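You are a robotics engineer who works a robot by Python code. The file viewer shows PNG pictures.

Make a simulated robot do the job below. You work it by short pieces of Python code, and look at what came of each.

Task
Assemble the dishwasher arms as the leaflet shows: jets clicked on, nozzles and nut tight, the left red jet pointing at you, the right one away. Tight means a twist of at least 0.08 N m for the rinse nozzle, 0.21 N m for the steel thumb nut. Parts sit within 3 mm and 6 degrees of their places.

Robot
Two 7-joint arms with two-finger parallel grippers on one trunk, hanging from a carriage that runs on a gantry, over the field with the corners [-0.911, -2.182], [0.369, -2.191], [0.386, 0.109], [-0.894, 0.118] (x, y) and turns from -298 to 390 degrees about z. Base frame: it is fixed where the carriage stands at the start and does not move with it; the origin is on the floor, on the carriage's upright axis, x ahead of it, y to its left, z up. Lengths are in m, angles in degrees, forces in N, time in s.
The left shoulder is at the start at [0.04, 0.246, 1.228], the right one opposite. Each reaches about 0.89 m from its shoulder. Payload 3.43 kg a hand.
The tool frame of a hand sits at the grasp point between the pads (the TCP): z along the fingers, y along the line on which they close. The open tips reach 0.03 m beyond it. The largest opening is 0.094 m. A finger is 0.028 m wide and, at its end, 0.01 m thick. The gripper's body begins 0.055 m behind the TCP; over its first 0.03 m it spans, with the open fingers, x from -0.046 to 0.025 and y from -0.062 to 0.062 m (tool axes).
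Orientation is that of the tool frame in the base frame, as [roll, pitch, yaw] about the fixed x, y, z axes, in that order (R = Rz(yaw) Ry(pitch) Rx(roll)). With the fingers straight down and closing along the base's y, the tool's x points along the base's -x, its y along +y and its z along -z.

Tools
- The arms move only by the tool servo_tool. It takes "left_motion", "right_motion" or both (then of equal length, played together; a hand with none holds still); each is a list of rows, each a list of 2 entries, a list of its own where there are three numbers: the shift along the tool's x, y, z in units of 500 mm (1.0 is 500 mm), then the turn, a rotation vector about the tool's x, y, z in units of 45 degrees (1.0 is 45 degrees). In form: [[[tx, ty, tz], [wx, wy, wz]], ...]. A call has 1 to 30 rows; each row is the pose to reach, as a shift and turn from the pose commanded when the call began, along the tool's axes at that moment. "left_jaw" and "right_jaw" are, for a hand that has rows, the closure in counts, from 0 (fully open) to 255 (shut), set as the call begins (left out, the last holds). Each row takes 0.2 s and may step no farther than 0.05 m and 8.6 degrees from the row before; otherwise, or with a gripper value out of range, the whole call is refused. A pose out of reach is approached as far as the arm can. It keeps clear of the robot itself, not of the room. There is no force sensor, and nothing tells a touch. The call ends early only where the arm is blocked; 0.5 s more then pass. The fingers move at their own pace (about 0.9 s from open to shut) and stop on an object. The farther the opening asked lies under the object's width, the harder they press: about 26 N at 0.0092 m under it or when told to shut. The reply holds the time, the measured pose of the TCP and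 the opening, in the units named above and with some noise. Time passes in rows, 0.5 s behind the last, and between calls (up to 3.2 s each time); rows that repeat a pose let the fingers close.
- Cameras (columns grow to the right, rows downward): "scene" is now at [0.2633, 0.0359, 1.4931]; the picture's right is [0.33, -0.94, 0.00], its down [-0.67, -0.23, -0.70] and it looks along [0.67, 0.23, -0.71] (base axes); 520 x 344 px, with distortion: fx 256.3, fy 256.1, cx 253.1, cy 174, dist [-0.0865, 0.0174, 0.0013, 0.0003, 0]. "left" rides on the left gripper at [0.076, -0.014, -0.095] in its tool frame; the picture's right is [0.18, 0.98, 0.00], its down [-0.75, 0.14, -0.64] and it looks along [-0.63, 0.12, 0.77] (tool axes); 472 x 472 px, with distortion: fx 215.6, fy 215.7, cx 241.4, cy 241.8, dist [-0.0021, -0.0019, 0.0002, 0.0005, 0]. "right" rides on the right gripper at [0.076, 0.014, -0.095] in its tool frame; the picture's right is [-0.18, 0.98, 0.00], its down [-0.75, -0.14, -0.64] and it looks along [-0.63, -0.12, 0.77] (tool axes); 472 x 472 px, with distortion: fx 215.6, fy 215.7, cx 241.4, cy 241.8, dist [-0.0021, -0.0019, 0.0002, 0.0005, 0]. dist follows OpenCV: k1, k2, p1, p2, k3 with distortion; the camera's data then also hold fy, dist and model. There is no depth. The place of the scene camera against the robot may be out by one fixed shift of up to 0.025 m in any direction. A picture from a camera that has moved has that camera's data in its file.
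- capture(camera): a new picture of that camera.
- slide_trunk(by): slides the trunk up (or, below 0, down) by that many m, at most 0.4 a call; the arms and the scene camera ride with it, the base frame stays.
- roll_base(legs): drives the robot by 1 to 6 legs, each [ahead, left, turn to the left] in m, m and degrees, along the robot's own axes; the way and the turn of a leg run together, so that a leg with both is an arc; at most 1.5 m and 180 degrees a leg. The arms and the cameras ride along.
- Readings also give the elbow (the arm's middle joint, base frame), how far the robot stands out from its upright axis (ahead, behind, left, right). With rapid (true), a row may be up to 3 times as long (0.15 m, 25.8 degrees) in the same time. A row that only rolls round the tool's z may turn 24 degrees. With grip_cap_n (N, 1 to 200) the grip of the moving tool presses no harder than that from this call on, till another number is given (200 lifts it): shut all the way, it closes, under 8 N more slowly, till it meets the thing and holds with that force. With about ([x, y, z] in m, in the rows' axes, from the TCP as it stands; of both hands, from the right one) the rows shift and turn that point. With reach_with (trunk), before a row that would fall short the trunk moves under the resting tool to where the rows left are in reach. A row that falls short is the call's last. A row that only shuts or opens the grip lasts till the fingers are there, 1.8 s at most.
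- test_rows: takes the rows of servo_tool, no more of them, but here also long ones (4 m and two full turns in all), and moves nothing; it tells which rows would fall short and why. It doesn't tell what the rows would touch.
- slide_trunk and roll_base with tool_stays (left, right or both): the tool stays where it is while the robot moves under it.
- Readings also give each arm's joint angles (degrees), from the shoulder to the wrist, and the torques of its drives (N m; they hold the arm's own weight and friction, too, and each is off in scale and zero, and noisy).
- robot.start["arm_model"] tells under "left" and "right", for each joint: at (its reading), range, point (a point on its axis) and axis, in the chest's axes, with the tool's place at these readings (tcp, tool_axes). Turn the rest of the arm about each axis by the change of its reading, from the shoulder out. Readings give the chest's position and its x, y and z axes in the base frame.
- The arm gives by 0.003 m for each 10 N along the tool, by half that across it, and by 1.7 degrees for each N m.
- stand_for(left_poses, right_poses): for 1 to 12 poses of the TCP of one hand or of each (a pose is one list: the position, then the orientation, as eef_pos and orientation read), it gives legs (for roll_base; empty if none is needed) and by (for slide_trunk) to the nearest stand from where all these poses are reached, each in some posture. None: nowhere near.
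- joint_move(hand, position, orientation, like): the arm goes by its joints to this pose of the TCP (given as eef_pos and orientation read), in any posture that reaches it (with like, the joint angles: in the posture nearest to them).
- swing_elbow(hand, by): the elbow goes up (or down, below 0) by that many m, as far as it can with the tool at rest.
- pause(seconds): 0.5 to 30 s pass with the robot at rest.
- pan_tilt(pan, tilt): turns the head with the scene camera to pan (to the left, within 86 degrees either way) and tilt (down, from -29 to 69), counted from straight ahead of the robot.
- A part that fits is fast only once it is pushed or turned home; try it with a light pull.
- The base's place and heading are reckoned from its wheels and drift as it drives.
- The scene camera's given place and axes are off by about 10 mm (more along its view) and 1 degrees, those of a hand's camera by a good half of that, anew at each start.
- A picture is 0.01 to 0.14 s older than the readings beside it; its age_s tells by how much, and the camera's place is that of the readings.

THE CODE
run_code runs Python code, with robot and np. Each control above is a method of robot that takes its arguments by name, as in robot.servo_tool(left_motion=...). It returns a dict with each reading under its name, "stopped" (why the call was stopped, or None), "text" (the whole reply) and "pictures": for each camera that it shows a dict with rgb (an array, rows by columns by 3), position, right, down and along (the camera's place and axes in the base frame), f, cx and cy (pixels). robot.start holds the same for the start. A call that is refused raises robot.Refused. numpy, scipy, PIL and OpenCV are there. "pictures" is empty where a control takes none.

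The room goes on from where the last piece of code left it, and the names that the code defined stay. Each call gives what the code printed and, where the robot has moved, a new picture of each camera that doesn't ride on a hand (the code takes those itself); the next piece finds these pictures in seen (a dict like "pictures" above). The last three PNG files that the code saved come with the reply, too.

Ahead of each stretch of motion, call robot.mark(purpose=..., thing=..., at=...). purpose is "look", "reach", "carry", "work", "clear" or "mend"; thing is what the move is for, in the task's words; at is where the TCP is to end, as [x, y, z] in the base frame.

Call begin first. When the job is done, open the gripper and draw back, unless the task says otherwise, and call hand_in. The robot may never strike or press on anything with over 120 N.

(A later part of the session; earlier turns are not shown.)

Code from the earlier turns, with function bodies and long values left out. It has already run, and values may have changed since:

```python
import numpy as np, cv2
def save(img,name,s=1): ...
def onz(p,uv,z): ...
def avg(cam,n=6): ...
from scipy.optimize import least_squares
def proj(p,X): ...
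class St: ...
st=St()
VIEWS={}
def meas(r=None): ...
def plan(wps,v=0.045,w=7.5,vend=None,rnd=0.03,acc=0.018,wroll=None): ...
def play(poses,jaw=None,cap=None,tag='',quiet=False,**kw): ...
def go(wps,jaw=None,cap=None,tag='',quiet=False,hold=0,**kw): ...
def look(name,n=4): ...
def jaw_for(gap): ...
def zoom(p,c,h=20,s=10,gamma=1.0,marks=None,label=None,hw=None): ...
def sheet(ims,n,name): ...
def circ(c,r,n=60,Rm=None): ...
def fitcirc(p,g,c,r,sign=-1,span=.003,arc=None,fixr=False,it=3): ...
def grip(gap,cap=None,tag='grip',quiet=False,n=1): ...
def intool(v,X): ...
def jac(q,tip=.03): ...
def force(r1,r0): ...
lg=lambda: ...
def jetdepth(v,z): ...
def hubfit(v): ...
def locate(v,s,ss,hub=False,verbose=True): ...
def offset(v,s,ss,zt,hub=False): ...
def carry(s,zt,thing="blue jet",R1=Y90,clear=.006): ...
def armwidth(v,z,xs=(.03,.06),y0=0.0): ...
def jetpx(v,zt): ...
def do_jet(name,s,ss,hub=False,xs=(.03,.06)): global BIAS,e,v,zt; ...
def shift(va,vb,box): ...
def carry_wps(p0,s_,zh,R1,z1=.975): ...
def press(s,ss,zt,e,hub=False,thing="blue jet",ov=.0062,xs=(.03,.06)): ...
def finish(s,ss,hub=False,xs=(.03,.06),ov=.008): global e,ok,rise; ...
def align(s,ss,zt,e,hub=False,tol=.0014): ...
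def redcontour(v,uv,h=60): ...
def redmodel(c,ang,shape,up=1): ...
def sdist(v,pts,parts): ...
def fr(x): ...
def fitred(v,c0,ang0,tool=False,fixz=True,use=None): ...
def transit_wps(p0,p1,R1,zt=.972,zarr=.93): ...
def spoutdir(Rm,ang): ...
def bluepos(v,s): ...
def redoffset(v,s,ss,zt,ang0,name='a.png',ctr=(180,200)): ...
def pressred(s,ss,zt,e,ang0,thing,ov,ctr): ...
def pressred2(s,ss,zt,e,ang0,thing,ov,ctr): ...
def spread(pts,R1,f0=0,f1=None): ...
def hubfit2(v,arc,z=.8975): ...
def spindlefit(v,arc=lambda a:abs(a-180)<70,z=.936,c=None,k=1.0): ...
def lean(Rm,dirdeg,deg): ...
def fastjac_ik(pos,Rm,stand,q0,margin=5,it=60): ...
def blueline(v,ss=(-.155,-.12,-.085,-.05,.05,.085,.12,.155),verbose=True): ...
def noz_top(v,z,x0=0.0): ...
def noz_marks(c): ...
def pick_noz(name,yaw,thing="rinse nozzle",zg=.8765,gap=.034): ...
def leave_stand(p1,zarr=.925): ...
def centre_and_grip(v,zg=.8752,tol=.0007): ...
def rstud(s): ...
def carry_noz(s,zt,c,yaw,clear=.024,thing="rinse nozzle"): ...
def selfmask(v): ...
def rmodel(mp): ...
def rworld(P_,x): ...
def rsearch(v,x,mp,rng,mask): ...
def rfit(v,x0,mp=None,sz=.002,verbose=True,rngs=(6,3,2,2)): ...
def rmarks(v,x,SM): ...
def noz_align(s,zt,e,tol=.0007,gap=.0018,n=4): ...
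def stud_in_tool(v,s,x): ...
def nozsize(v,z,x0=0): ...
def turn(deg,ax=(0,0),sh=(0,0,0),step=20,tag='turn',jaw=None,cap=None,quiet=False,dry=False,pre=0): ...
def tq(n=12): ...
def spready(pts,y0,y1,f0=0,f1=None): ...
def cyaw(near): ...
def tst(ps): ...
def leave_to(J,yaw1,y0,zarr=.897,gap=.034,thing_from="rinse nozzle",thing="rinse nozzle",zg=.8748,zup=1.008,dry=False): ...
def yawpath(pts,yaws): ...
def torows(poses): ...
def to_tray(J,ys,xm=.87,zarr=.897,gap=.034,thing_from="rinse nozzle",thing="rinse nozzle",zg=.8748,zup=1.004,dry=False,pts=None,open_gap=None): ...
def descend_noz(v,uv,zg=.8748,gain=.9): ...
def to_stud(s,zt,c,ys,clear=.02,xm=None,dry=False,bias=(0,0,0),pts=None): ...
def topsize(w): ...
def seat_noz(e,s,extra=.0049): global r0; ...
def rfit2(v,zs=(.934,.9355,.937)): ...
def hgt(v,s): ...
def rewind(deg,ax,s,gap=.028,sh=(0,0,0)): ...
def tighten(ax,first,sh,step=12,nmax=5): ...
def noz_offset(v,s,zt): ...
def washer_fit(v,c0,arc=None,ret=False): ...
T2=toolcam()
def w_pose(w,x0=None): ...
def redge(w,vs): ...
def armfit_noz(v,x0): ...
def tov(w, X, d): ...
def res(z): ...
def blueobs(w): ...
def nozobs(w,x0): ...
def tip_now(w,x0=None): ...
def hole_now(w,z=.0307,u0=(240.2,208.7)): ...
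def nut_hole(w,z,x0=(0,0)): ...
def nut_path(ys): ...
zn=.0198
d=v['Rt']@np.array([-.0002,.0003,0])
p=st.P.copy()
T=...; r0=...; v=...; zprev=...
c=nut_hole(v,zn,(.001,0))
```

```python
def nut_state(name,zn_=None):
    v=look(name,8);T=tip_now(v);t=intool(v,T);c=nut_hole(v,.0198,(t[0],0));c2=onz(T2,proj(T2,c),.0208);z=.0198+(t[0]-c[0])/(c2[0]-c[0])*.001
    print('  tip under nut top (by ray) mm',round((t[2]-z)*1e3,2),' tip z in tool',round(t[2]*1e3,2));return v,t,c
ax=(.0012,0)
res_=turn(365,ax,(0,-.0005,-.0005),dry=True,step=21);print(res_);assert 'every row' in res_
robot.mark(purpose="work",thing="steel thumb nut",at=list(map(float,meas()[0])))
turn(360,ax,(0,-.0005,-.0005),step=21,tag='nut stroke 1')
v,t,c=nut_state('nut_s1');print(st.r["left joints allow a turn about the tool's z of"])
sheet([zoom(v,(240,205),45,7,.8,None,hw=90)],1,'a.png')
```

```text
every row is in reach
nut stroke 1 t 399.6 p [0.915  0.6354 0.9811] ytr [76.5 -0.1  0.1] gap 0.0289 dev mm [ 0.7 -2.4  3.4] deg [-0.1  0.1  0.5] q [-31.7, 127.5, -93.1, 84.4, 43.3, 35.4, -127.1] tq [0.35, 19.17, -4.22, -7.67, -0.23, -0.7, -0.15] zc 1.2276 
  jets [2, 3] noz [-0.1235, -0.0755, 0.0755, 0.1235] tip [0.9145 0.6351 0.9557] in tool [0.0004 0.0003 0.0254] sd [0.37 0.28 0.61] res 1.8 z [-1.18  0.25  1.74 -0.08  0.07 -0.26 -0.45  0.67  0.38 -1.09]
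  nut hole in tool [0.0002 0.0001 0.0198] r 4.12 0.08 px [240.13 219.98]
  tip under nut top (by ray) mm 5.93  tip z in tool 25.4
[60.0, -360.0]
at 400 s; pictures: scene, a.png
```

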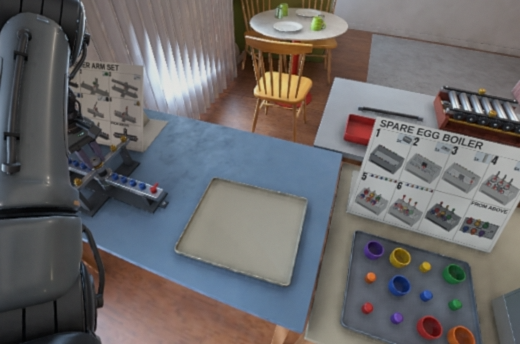

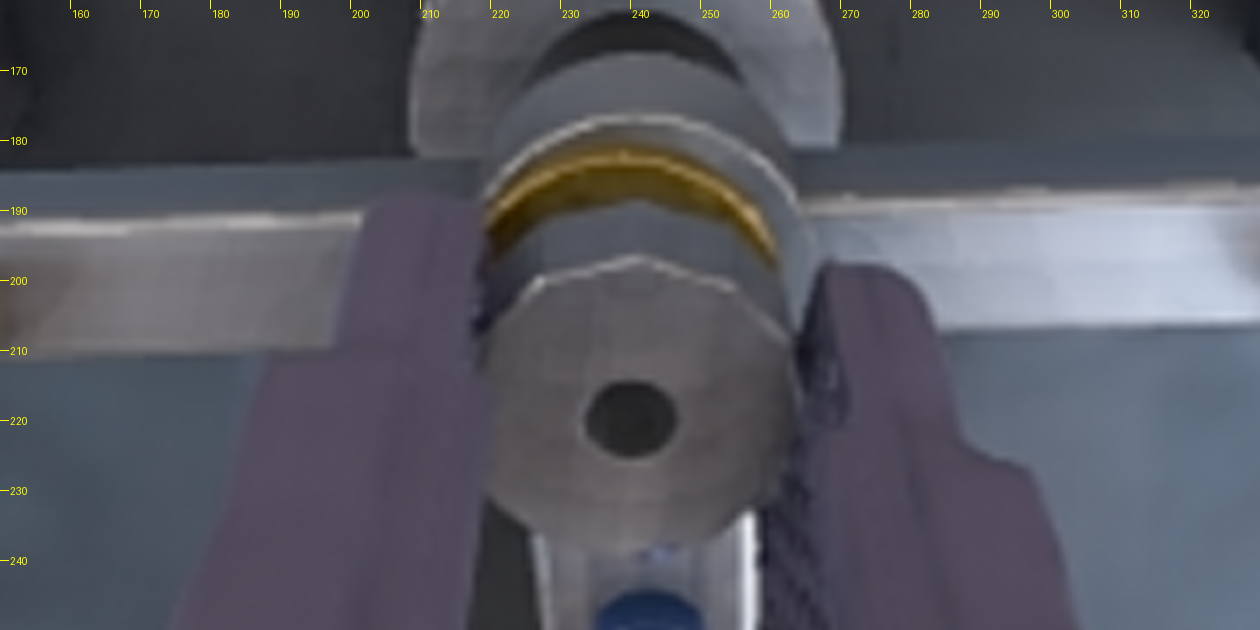

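```python
def nut_cycle(back,fwd,ax,dz=-.0008,name='nut'):
    res_=turn(-back,ax,dry=True,pre=1,step=23.5);assert 'every row' in res_,res_
    turn(-back,ax,pre=1,step=23.5,jaw=jaw_for(.041),tag='wind back')
    v,t,c=nut_state(name+'b');assert abs(t[1])<.0025 and abs(t[0])<.004
    ax=(t[0]+.0008,0);sh=v['Rt']@[0,(t[1]-.0002)*.7,0]+[0,0,dz]
    res_=turn(fwd,ax,sh,dry=True,pre=1,step=21);assert 'every row' in res_,res_
    turn(fwd,ax,sh,pre=1,jaw=255,step=21,tag='nut stroke')
    return ax,v
ax,vb=nut_cycle(360,390,ax,name='nut2')
v,t,c=nut_state('nut_s2');print(st.r["left joints allow a turn about the tool's z of"])
sheet([zoom(vb,(240,205),45,5,.8,None,hw=65),zoom(v,(240,205),45,5,.8,None,hw=65)],2,'a.png')
```

```text
wind back t 403.9 p [0.9168 0.6355 0.9784] ytr [76.7  0.2 -0. ] gap 0.041 dev mm [ 2.5 -2.3  0.7] deg [ 0.2 -0.   0.7] q [49.0, 124.9, -85.6, 80.8, -62.5, 26.4, 170.1] tq [-5.09, 17.23, 6.24, -4.95, 0.06, -0.12, -0.11] zc 1.2276 
  jets [2, 3] noz [-0.1235, -0.0755] tip [0.916  0.636  0.9549] in tool [-0.0002  0.0009  0.0235] sd [0.41 0.28 0.68] res 0.6 z [ 0.27  1.13  0.96  0.04 -0.22  1.03 -0.87  0.21  0.89 -1.3 ]
  nut hole in tool [-0.0019  0.0009  0.0198] r 4.2 0.08 px [240.72 222.81]
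  tip under nut top (by ray) mm 6.15  tip z in tool 23.48
nut stroke t 409.2 p [0.9173 0.6359 0.9779] ytr [46.1  0.2 -0. ] gap 0.0292 dev mm [ 3.2 -1.8  1. ] deg [ 0.1 -0.1  0.1] q [-38.8, 126.7, -93.2, 83.2, 51.0, 32.0, -153.0] tq [-0.09, 19.53, -7.43, -6.16, 0.04, 0.69, -0.18] zc 1.2271 
  jets [2, 3] noz [0.0755] tip [0.917  0.6358 0.9551] in tool [0.0004 0.0001 0.0228] sd [0.49 0.29 0.72] res 0.2 z [ 1.29  0.93  1.1   0.04 -0.06 -0.17  0.08  0.11  0.43 -0.58]
  nut hole in tool [-0.0008  0.0002  0.0198] r 4.15 0.09 px [240.03 221.2 ]
  tip under nut top (by ray) mm 4.71  tip z in tool 22.83
[30.0, -360.0]
at 409 s; pictures: scene, a.png
```

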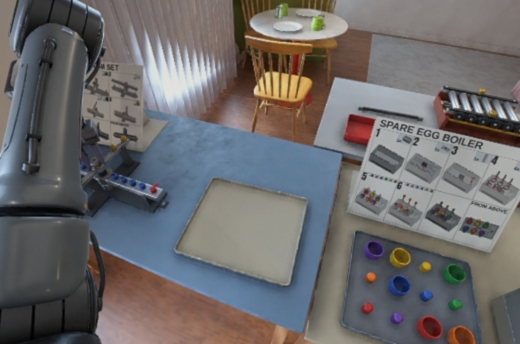

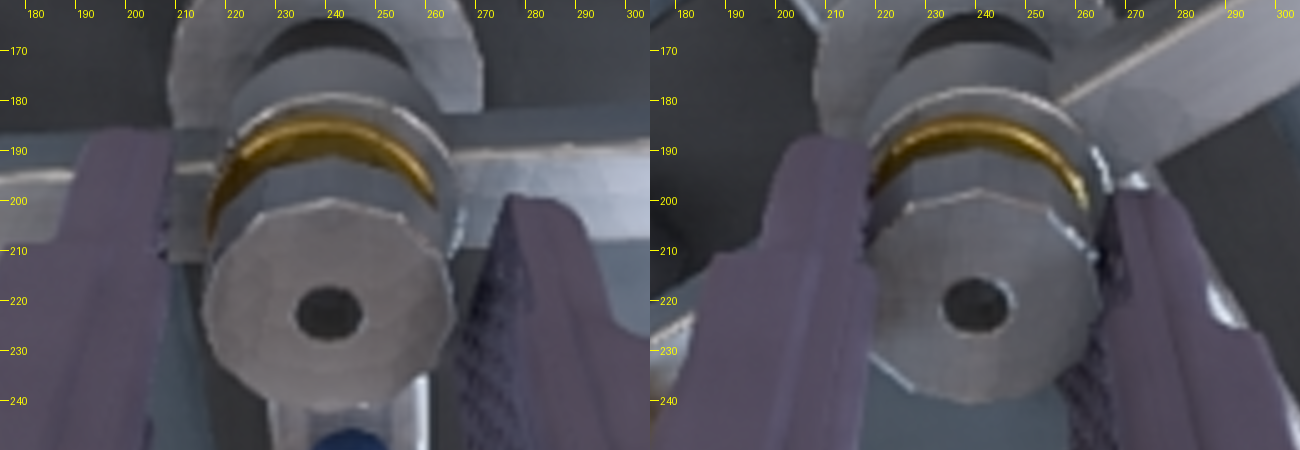

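```python
ax,vb=nut_cycle(390,390,ax,dz=0.0001,name='nut3')
v,t,c=nut_state('nut_s3');print(st.r["left joints allow a turn about the tool's z of"])
sheet([zoom(vb,(240,205),45,5,.8,None,hw=65),zoom(v,(240,205),45,5,.8,None,hw=65)],2,'a.png')
```

```text
wind back t 413.7 p [0.9151 0.637  0.976 ] ytr [76.6 -0.1 -0.2] gap 0.0409 dev mm [ 1.2 -0.9 -0.9] deg [-0.1 -0.2  0.6] q [48.1, 125.1, -86.0, 80.9, -61.3, 27.2, 170.3] tq [-5.3, 16.51, 6.12, -5.23, 0.13, -0.12, -0.1] zc 1.2274 
  jets [2, 3, 5] noz [-0.0755, 0.0755] tip [0.9163 0.636  0.9535] in tool [ 0.0006 -0.0013  0.0225] sd [0.28 0.19 0.33] res 0.2 z [ 0.56  1.19 -0.48 -0.15  0.01  0.3  -0.73  0.36  0.98 -0.89]
  nut hole in tool [-0.0006 -0.0011  0.0198] r 4.23 0.08 px [237.9  220.68]
  tip under nut top (by ray) mm 4.56  tip z in tool 22.52
nut stroke t 418.8 p [0.9169 0.6367 0.9766] ytr [46.  -0.1  0.1] gap 0.0308 dev mm [ 1.4 -0.6 -0.5] deg [-0.   0.1 -0. ] q [-38.6, 126.4, -93.1, 82.7, 51.0, 32.4, -152.8] tq [0.62, 23.16, -6.94, -7.08, 0.43, 0.5, -0.14] zc 1.2273 
  jets [2, 3] noz [0.0755] tip [0.9163 0.6364 0.9553] in tool [0.0006 0.0002 0.0213] sd [0.48 0.29 0.71] res 0.1 z [ 0.56  1.57  1.32  0.04 -0.05 -0.3   0.09  0.09  0.43 -0.64]
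  nut hole in tool [-0.0008  0.0003  0.0198] r 4.17 0.08 px [240.08 221.23]
  tip under nut top (by ray) mm 3.56  tip z in tool 21.32
[30.0, -360.0]
at 419 s; pictures: scene, a.png
```

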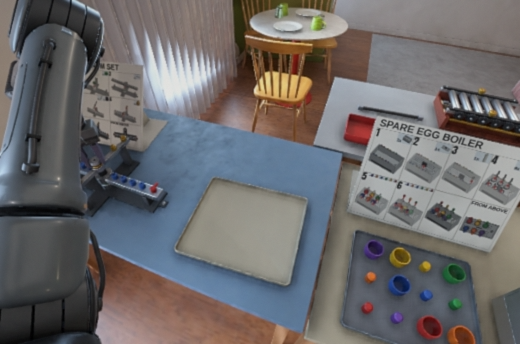

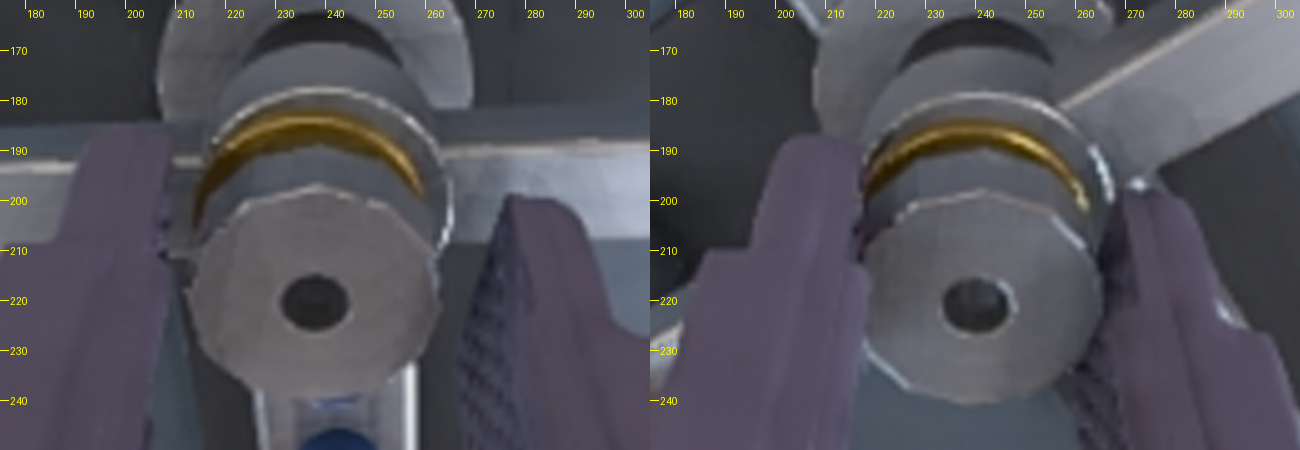

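```python
def wtop(w,t):
    T_=T2|{'f32':w['f32']};gy=w['f32'][...,0]-w['f32'][...,2];out=[]
    for z_ in(.031,.033,.035):
        c,r,er=fitcirc(T_,gy,[t[0],t[1],z_+.003],.0159,-1,.003,arc=lambda a:np.cos(np.radians(a))>.35,fixr=True);out.append((z_,c[:2].round(4).tolist()))
    return out
print(wtop(v,t),t)
sheet([zoom(VIEWS['nut_s2'],(240,205),28,11,.7,None,hw=32),zoom(v,(240,205),28,11,.7,None,hw=32)],2,'a.png')
```

```text
[(0.031, [0.0014, -0.0008]), (0.033, [0.0005, -0.0005]), (0.035, [-0.0004, -0.0003])] [0.00060597 0.00020606 0.02132116]
at 419 s; pictures: a.png
```

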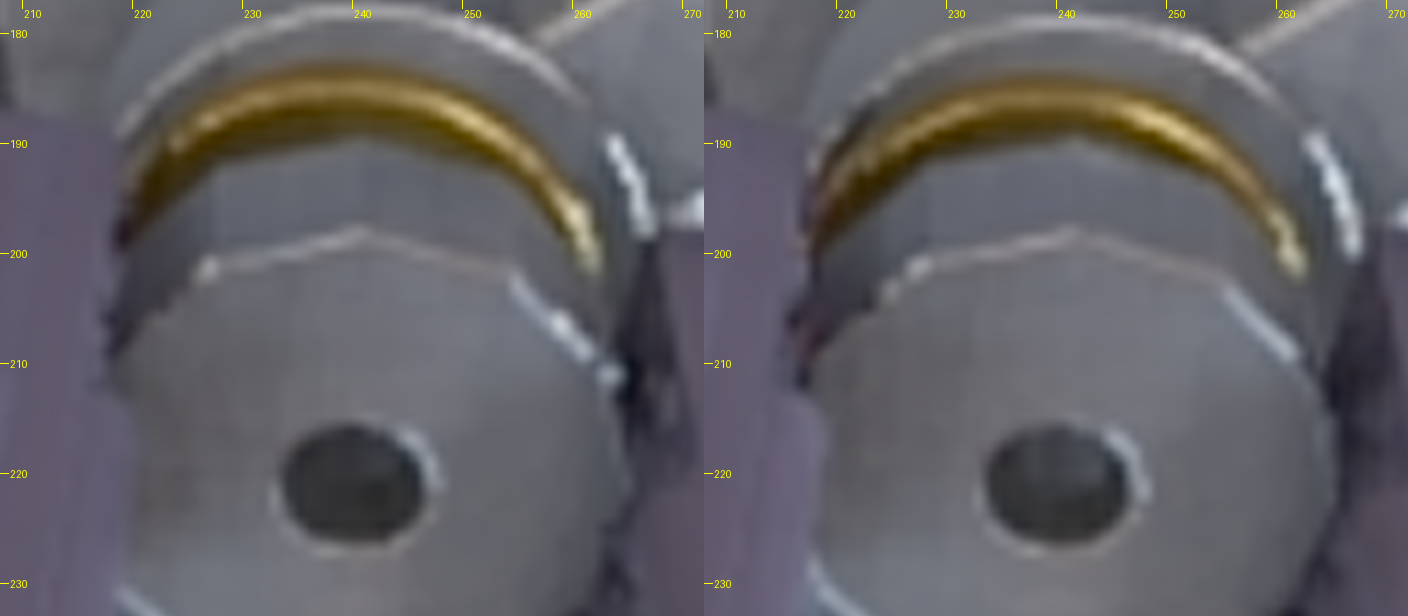

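```python
res_=turn(-360,ax,(0,0,.003),dry=True,pre=1,step=23.5);assert 'every row' in res_,res_
turn(-360,ax,(0,0,.003),pre=1,step=23.5,jaw=jaw_for(.041),tag='wind back')
vb,t,c=nut_state('nut4b');print(wtop(vb,t));assert abs(t[1])<.0025 and abs(t[0])<.004
ax=(t[0]+.0008,0);sh=vb['Rt']@[0,(t[1]-.0002)*.7,0]
turn(70,ax,sh,pre=1,jaw=255,step=21,tag='nut stroke')
v,t,c=nut_state('nut_s4a')
sheet([zoom(vb,(240,205),28,11,.7,None,hw=32),zoom(v,(240,205),28,11,.7,None,hw=32)],2,'a.png')
```

```text
wind back t 423.1 p [0.918  0.6354 0.9814] ytr [46.5  0.1  0.1] gap 0.0406 dev mm [ 2.5 -1.9  1.3] deg [0.1 0.  0.5] q [42.2, 125.5, -85.1, 81.9, -56.4, 30.0, 143.5] tq [-4.95, 18.93, 6.17, -5.43, 0.1, -0.09, -0.11] zc 1.2301 
  jets [2, 3] noz [-0.0755] tip [0.9158 0.6354 0.9562] in tool [0.0015 0.0016 0.0252] sd [0.43 0.29 0.72] res 0.3 z [ 0.07  0.59  2.22  0.03 -0.    0.51 -0.38  0.13  0.51 -1.48]
  nut hole in tool [0.0028 0.001  0.0198] r 4.05 0.12 px [242.26 216.63]
  tip under nut top (by ray) mm 3.43  tip z in tool 25.22
[(0.031, [0.0039, 0.0001]), (0.033, [0.0031, 0.0004]), (0.035, [0.0023, 0.0005])]
nut stroke t 425.0 p [0.918  0.6336 0.9818] ytr [-23.6   0.1   0. ] gap 0.0307 dev mm [ 2.6 -1.7  1.7] deg [-0.  -0.1  0.4] q [26.0, 127.9, -85.9, 85.8, -37.3, 36.8, 84.7] tq [-4.12, 22.54, 3.24, -6.45, -0.33, 0.47, -0.15] zc 1.2282 
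  jets [0, 1, 2, 3, 4, 5, 6, 7] noz [] tip [0.917  0.634  0.9562] in tool [ 0.0011 -0.0001  0.0256] sd [0.28 0.14 0.09] res 0.7 z [ 1.28 -0.87  2.19  0.03 -0.01 -0.15  0.    0.    0.   -1.  ]
  nut hole in tool [ 0.0029 -0.0002  0.0198] r 4.05 0.09 px [240.38 216.2 ]
  tip under nut top (by ray) mm 3.02  tip z in tool 25.64
at 425 s; pictures: scene, a.png
```

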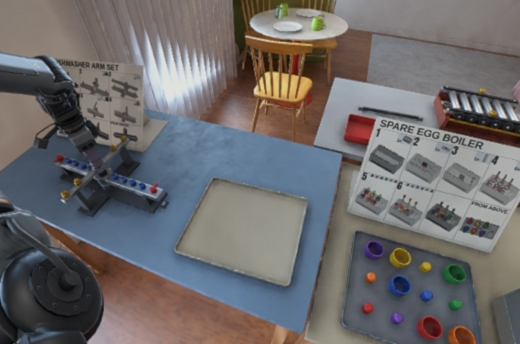

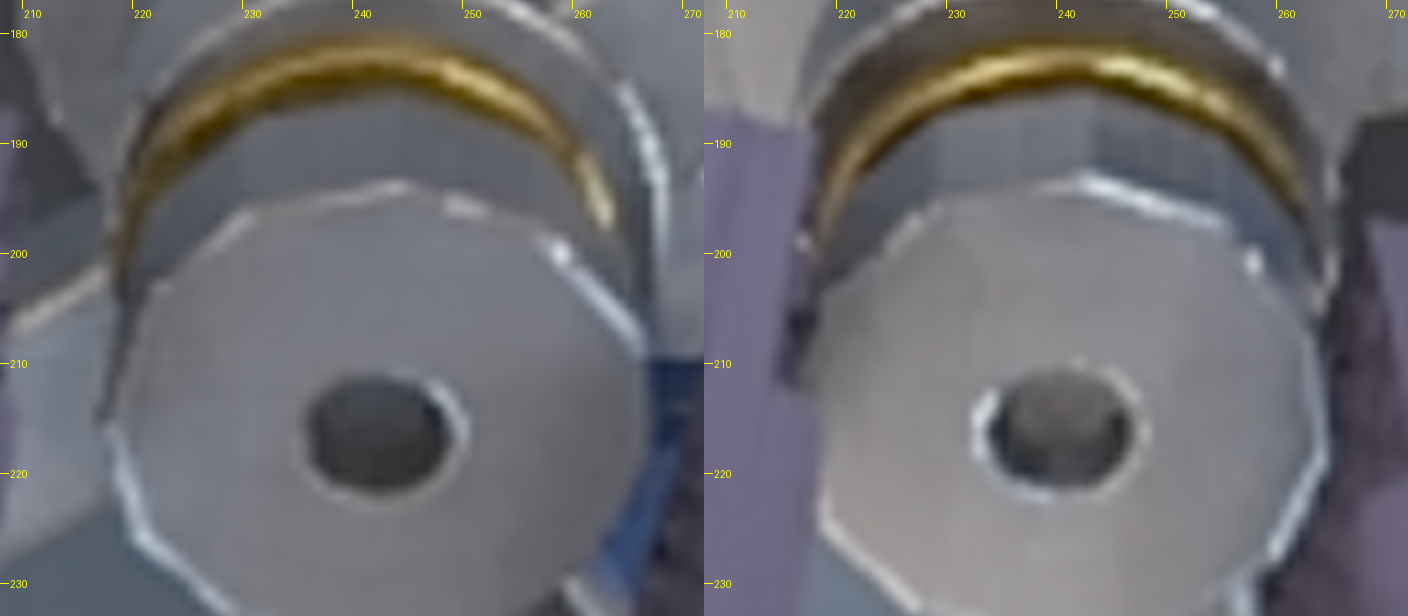

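```python
for k in range(3):
    turn(76,ax,step=19,tag='nut stroke')
    v,t,c=nut_state('nut_s4b')
    if st.r['left_joint torques'][6]<-.24:break
sheet([zoom(v,(240,205),28,11,.7,None,hw=32)],1,'a.png');print(st.r["left joints allow a turn about the tool's z of"])
```

```text
nut stroke t 426.2 p [0.9151 0.6323 0.9803] ytr [-99.8   0.1   0.1] gap 0.0306 dev mm [ 2.3 -1.6  0.2] deg [-0.1 -0.1  0.2] q [10.0, 129.7, -87.8, 88.5, -15.3, 40.5, 21.7] tq [-3.13, 24.36, 0.49, -7.36, -0.56, -0.05, -0.06] zc 1.2282 
  jets [1, 2, 4, 5] noz [-0.1235, -0.0755, 0.0755, 0.1235] tip [0.9153 0.6331 0.9548] in tool [0.0009 0.     0.0255] sd [0.19 0.17 0.35] res 2.7 z [-0.38 -1.72  0.86 -0.05  0.02 -0.42 -0.61 -0.57  0.51 -0.94]
  nut hole in tool [ 0.0031 -0.0003  0.0198] r 4.25 0.17 px [240.32 215.97]
  tip under nut top (by ray) mm 2.24  tip z in tool 25.48
nut stroke t 427.5 p [0.912  0.635  0.9795] ytr [-175.9   -0.1    0.1] gap 0.0306 dev mm [ 1.1 -1.1 -0.6] deg [-0.1 -0.1  0.1] q [-7.2, 129.8, -90.7, 88.6, 10.4, 40.8, -39.3] tq [-2.43, 25.01, -2.77, -7.08, -0.42, 0.36, -0.17] zc 1.2276 
  jets [0, 1, 2, 3, 4, 5, 6, 7] noz [-0.0755] tip [0.9131 0.635  0.9543] in tool [0.0011 0.0001 0.0252] sd [0.29 0.14 0.09] res 0.7 z [-2.57  0.13  0.3  -0.1   0.11 -0.38 -0.28  0.02  1.73 -1.04]
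  nut hole in tool [ 0.003  -0.0003  0.0198] r 4.09 0.13 px [240.23 216.03]
  tip under nut top (by ray) mm 2.42  tip z in tool 25.23
nut stroke t 428.7 p [0.9148 0.6352 0.9803] ytr [108.6  -0.1  -0.2] gap 0.0305 dev mm [ 2.3 -3.3  0.2] deg [-0.  -0.2  0.6] q [-23.5, 128.3, -92.8, 86.1, 33.4, 37.8, -101.1] tq [-0.96, 22.92, -4.67, -6.96, 0.08, 0.54, -0.26] zc 1.2276 
Traceback (most recent call last):
  File "code192", line 2, in nut_state
    v=look(name,8);T=tip_now(v);t=intool(v,T);c=nut_hole(v,.0198,(t[0],0));c2=onz(T2,proj(T2,c),.0208);z=.0198+(t[0]-c[0])/(c2[0]-c[0])*.001
                     ~~~~~~~^^^
  File "code180", line 26, in tip_now
    o=blueobs(w);no=nozobs(w,RXN if x0 is None else x0)
                    ~~~~~~^^^^^^^^^^^^^^^^^^^^^^^^^^^^^
  File "code180", line 18, in nozobs
    r_=max(2.0,.002*215/dist);u1=blob(w,blob(w,u,r_*1.4,-1,0),r_,-1,0)
                                        ~~~~^^^^^^^^^^^^^^^^^
  File "code15", line 36, in blob
    mx=a[m>0.5].max();mn=np.percentile(a[m>0.5],20);wt=np.clip(a-(mn+.35*(mx-mn)),0,None)*m
       ~^^^^^^^
IndexError: boolean index did not match indexed array along axis 1; size of axis is 0 but size of corresponding boolean axis is 17
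at 429 s; pictures: scene
```

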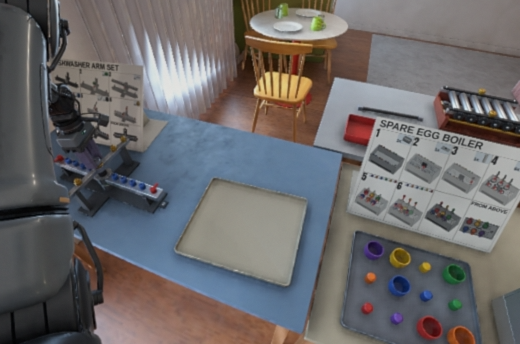

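```python
for k in range(4):
    turn(11,ax,tag='tighten nut')
    if st.r['left_joint torques'][6]<-.47 or st.r['left_finger_gap']>.0312:break
v=look('nut_t',8);print(st.r["left joints allow a turn about the tool's z of"])
sheet([zoom(VIEWS['nut_s4b'],(240,210),32,10,.7,None,hw=34),zoom(v,(240,210),32,10,.7,None,hw=34)],2,'a.png')
```

```text
tighten nut t 429.2 p [0.9152 0.6353 0.9802] ytr [97.6 -0.1 -0.2] gap 0.0305 dev mm [ 2.3 -3.3  0.1] deg [-0.1 -0.2  0.6] q [-25.8, 128.0, -93.0, 85.6, 36.5, 37.1, -110.2] tq [-1.04, 22.8, -5.22, -7.02, 0.13, 0.41, -0.31] zc 1.2276 
tighten nut t 429.7 p [0.9138 0.6374 0.9796] ytr [86.8 -0.2 -0.2] gap 0.0305 dev mm [ 0.4 -1.2 -0.5] deg [-0.2 -0.2  0.8] q [-28.2, 127.7, -93.2, 85.0, 39.6, 36.4, -119.2] tq [-0.2, 22.72, -5.51, -6.99, 0.21, 0.32, -0.36] zc 1.2276 
tighten nut t 430.2 p [0.9142 0.6374 0.9796] ytr [75.7 -0.1 -0.1] gap 0.0306 dev mm [ 0.4 -1.1 -0.5] deg [-0.1 -0.1  0.7] q [-30.7, 127.4, -93.3, 84.4, 42.7, 35.6, -128.4] tq [0.03, 22.62, -5.98, -6.89, 0.41, 0.48, -0.41] zc 1.2275 
tighten nut t 430.7 p [0.9163 0.6368 0.9793] ytr [65.   0.1 -0.2] gap 0.0306 dev mm [ 2.  -1.5 -0.8] deg [ 0.  -0.2  1. ] q [-33.1, 127.1, -93.3, 83.9, 45.5, 34.7, -137.4] tq [-0.31, 22.28, -5.75, -6.28, 0.23, 0.2, -0.5] zc 1.2276 
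[50.0, -360.0]
at 431 s; pictures: scene, a.png
```

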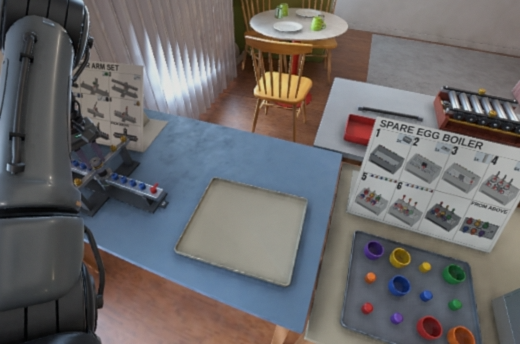

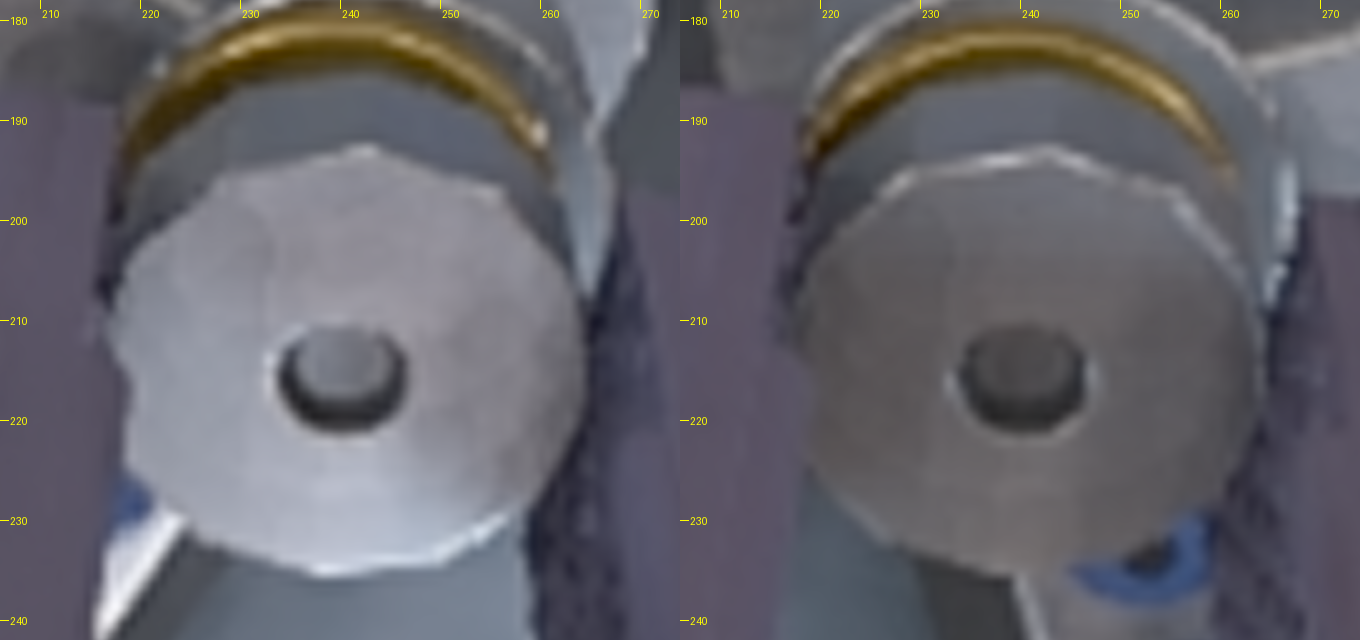

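```python
p0=st.P.copy();print(cyaw(-295))
pts=[[p0[0],p0[1],1.02],[.90,.58,1.10],[.89,.545,1.15]]
ps=plan(yawpath(pts,[-292,-270,-255]),rnd=.03,acc=.016,vend=.008,w=8.3)
assert tst(ps)
robot.mark(purpose="clear",thing="steel thumb nut",at=[.89,.545,1.15])
grip(.046,tag='open')
vr=look('nut_rel',6)
play(ps,jaw=0,tag='draw back')
v=look('final',10);S=avg('scene',6)
save(np.clip(v['f32'],0,255).astype(np.uint8),'a.png',2.6)
sheet([zoom(S,(110,175),50,8,.8,None,hw=75)],1,'b.png');sheet([zoom(vr,(240,200),80,4,.8,None,hw=170)],1,'c.png')
```

```text
-296.0
8 rows: every row is in reach
open t 431.5 p [0.9156 0.6375 0.9815] ytr [64.4 -0.1 -0.1] gap 0.0467 dev mm [ 1.3 -0.8  1.4] deg [-0.1 -0.   0.4] q [-33.2, 127.2, -93.4, 83.9, 45.7, 34.7, -137.9] tq [0.07, 20.71, -5.0, -6.64, 0.14, -0.12, -0.17] zc 1.2276 
draw back t 434.9 p [0.8918 0.5421 1.1537] ytr [105.1  -0.    0. ] gap 0.0941 dev mm [ 1.8 -2.9  3.7] deg [-0.   0.   0.1] q [30.8, 146.8, -62.6, 100.5, -65.2, 42.3, -149.1] tq [-4.47, 16.78, 5.51, -7.3, 0.16, 0.05, -0.16] zc 1.2274
at 435 s; pictures: scene, a.png, b.png, c.png
```

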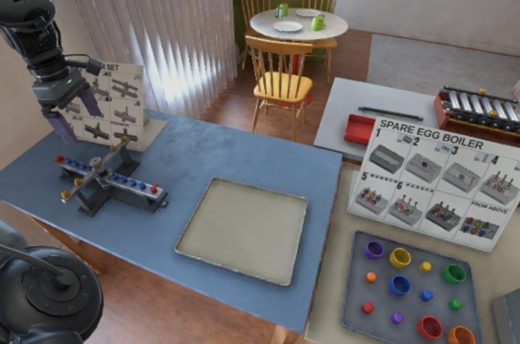

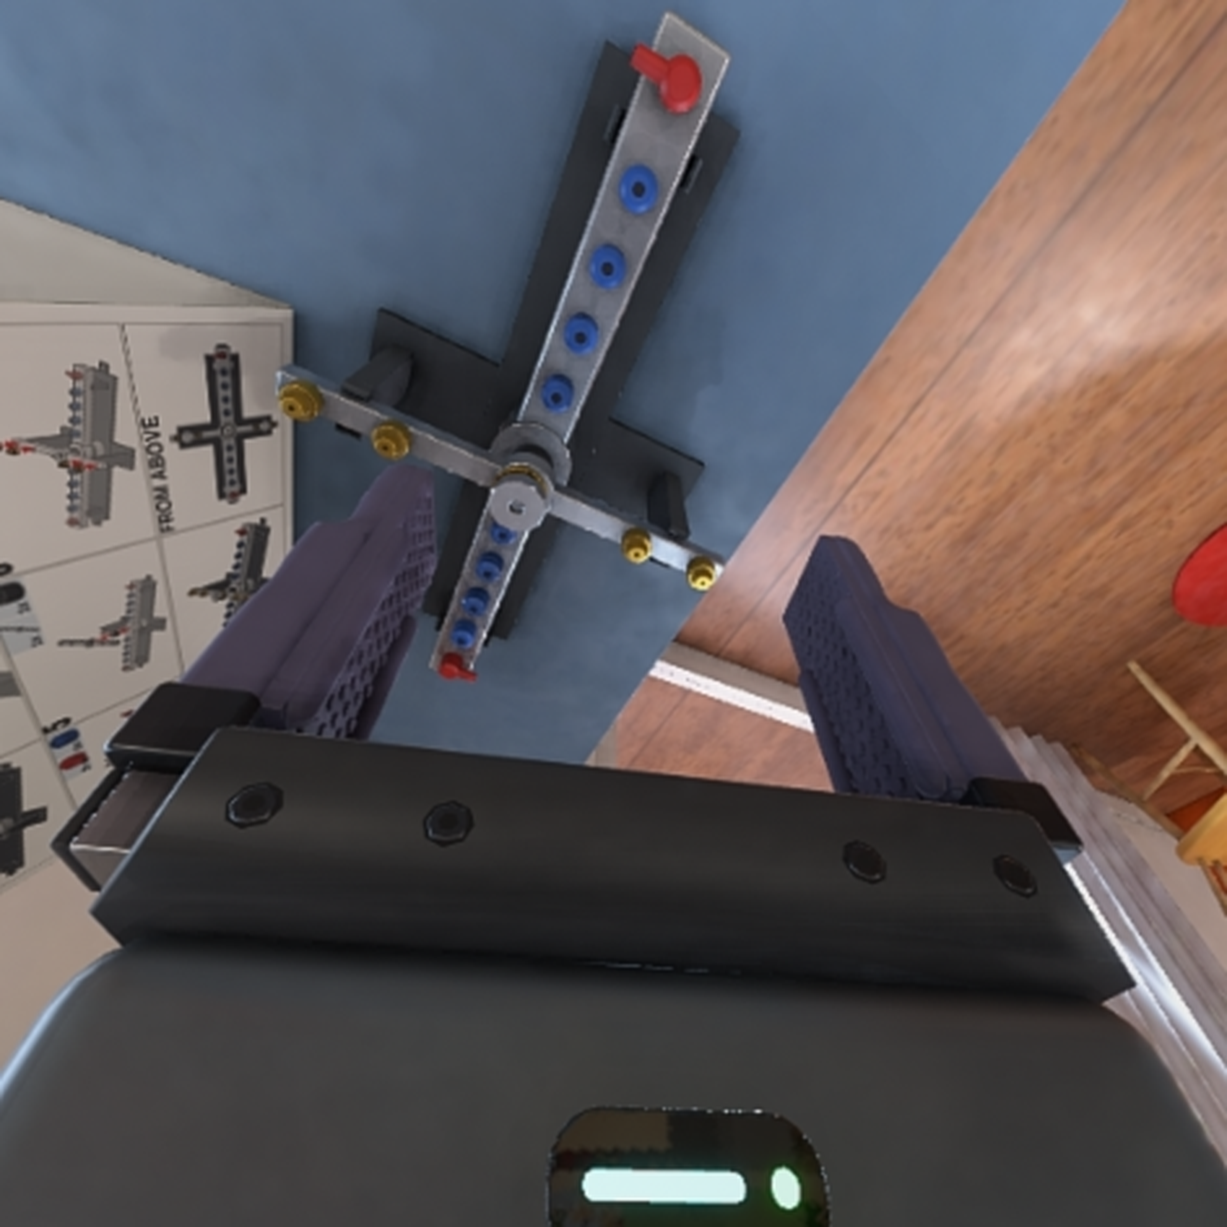

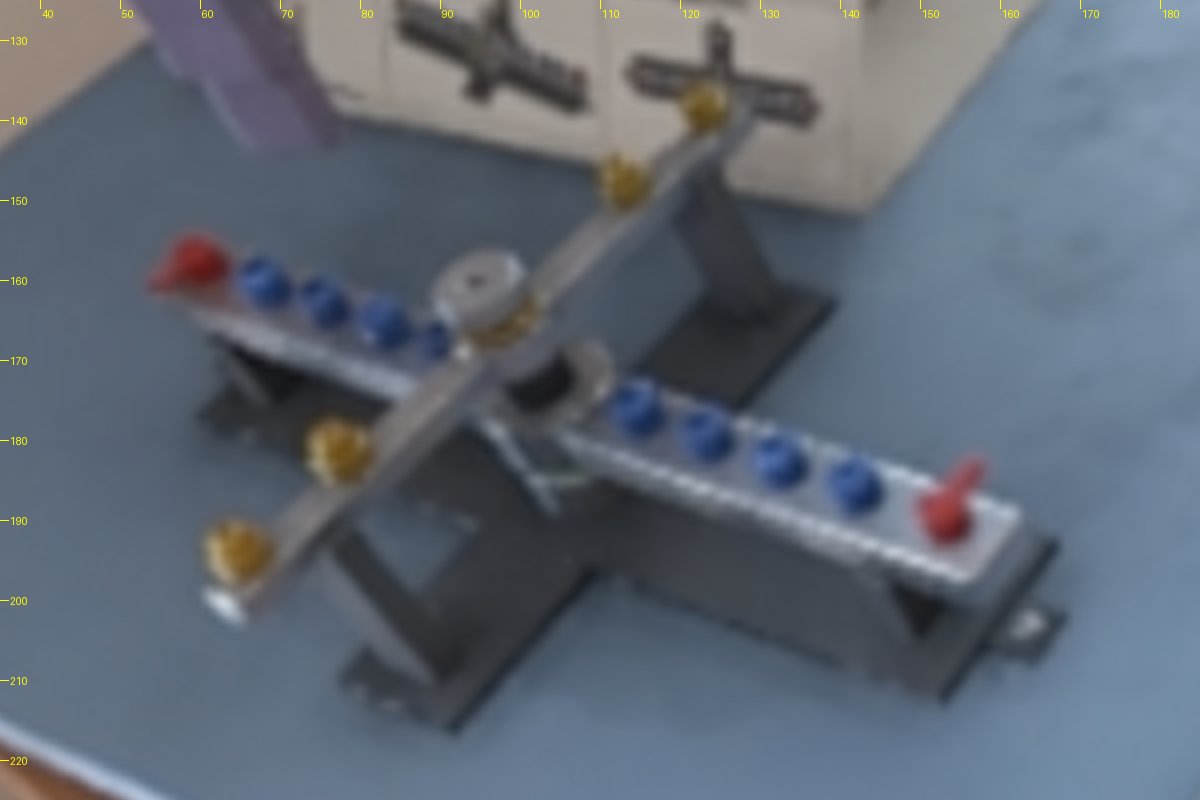

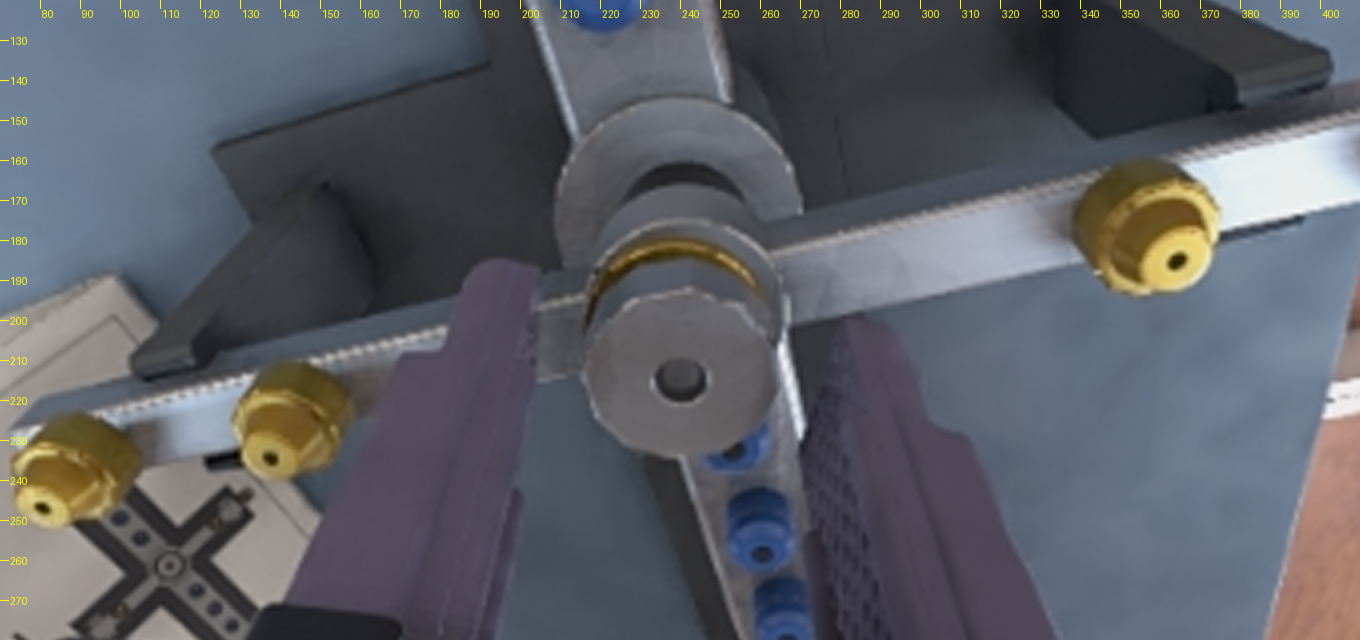

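```python
v=VIEWS['final']
c_,sl,k_=blueline(v)
red=(v['f32'][...,0]-v['f32'][...,1:].max(2))/(v['f32'].sum(2)/3+10)
for nm,yy in(('right',c_[1]-.2),('left',c_[1]+.2)):
    u=proj(v,[c_[0],yy,.912]);yy_,xx_=np.nonzero(red>.55);m=np.hypot(xx_-u[0],yy_-u[1])<(30 if nm=='right' else 16)
    Pw=np.array([onz(v,np.array([a,b],float),.909) for a,b in zip(xx_[m],yy_[m])])[:,:2]
    sg=1 if nm=='right' else -1;dx=(Pw[:,0]-c_[0])*sg
    body=Pw[np.abs(dx)<.006];sp=Pw[dx>.013]
    d=sp.mean(0)-np.r_[c_[0],(body[:,1].min()+body[:,1].max())/2];print(nm,len(Pw),'spout direction',np.degrees(np.arctan2(d[1],d[0])).round(1))
for k in('nut_low','nut_s1','nut_rel'):
    w=VIEWS[k]
    try:no=nozobs(w,np.array([.9150,.6355,.9365,-1.1]))
    except Exception as ex:print(k,ex);continue
    if len(no)>=3:
        so=least_squares(lambda y:np.concatenate([proj(w,rworld(np.array([[s_,0,.0166]]),y))[0]-u for s_,u in no]),[.915,.6355,.9365,-1.1],x_scale=[1e-3,1e-3,1e-3,.3]);print(k,[a for a,_ in no],so.x.round(4),so.fun.round(2))
sheet([zoom(v,(256,30),26,10,.8),zoom(v,(176,254),26,10,.8)],2,'a.png')
```

```text
blue [-0.155, -0.12, -0.085] k 1.0055 slope 0.0055 centre [0.915  0.6351 0.9135] res 0.0001
right 394 spout direction -0.1
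left 87 spout direction 165.4
nut_low [-0.1235, -0.0755, 0.0755, 0.1235] [ 0.915   0.6355  0.9355 -0.9003] [ 0.31 -0.06 -0.47  0.14  0.38 -0.16 -0.21  0.08]
nut_s1 [-0.1235, -0.0755, 0.0755, 0.1235] [ 0.9139  0.6357  0.9366 -1.3923] [ 0.2  -0.03 -0.35  0.02  0.43  0.01 -0.28  0.  ]
nut_rel [-0.1235, -0.0755, 0.0755, 0.1235] [ 0.9145  0.6371  0.9364 -1.0618] [ 0.28  0.03 -0.43  0.04  0.36 -0.2  -0.2   0.11]
at 435 s; pictures: a.png
```

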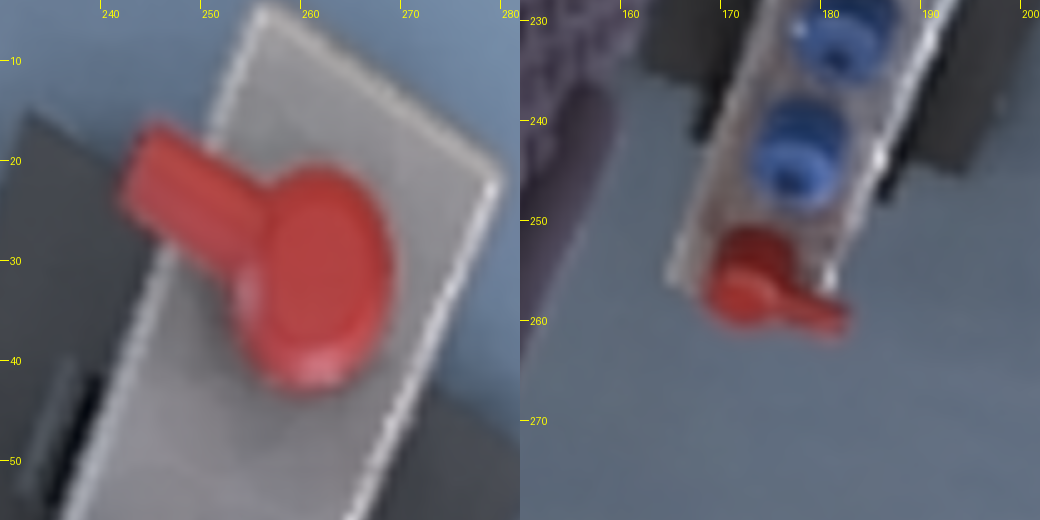

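```python
ims=[]
for k in('nut_s4a','final'):
    w=VIEWS[k];c_,sl,k_=blueline(w);B0=np.array([c_[0]+sl*.2,c_[1]+.2,c_[2]-.004])
    mk=[]
    for ang,col in((180,'yellow'),(174,'cyan'),(186,'cyan')):
        dv=np.array([np.cos(np.radians(ang)),np.sin(np.radians(ang)),0]);mk.append((proj(w,B0+np.linspace(0,.035,15)[:,None]*dv),col))
    ims.append(zoom(w,proj(w,B0+[-.008,0,0]),20,15,.8,mk,label=k))
sheet(ims,2,'a.png')
print(np.degrees(np.arctan2(*(onz(v,np.array([182.5,260.]),.909)-onz(v,np.array([175.5,257.7]),.909))[[1,0]])))
```

```text
blue [-0.155, -0.12, -0.085, -0.05, 0.05, 0.085, 0.12, 0.155] k 1.0137 slope 0.0111 centre [0.9176 0.6335 0.9139] res 0.0001
  blue [-0.155, -0.12, -0.085] k 1.0055 slope 0.0055 centre [0.915  0.6351 0.9135] res 0.0001
178.5911911938868
at 435 s; pictures: a.png
```

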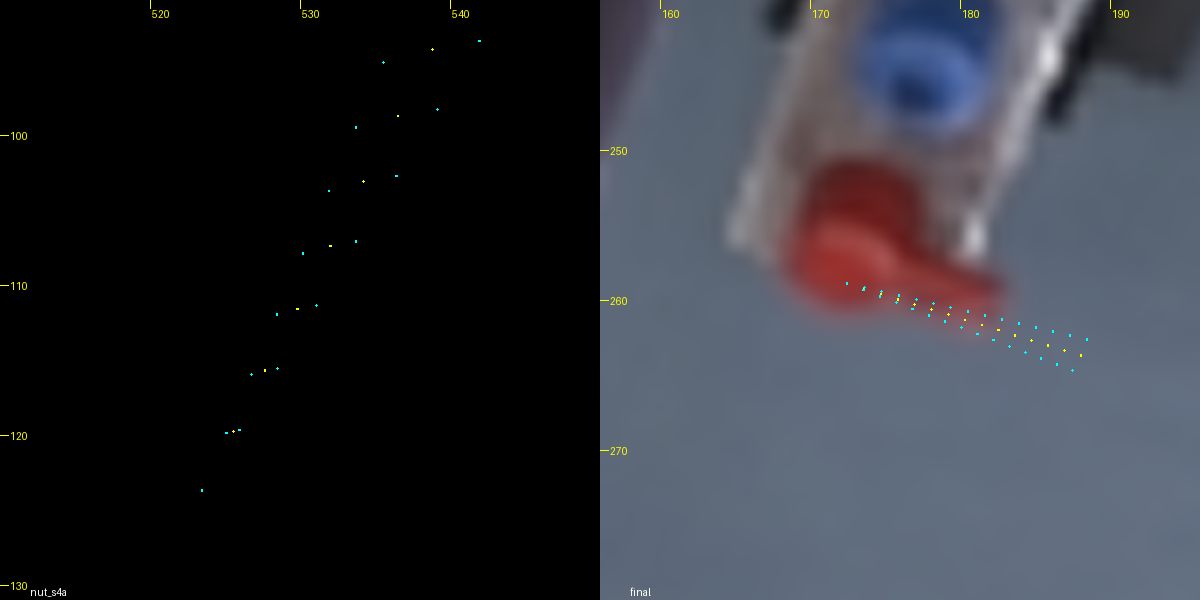

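Request:
hand_in()

```text
Handed in.
```

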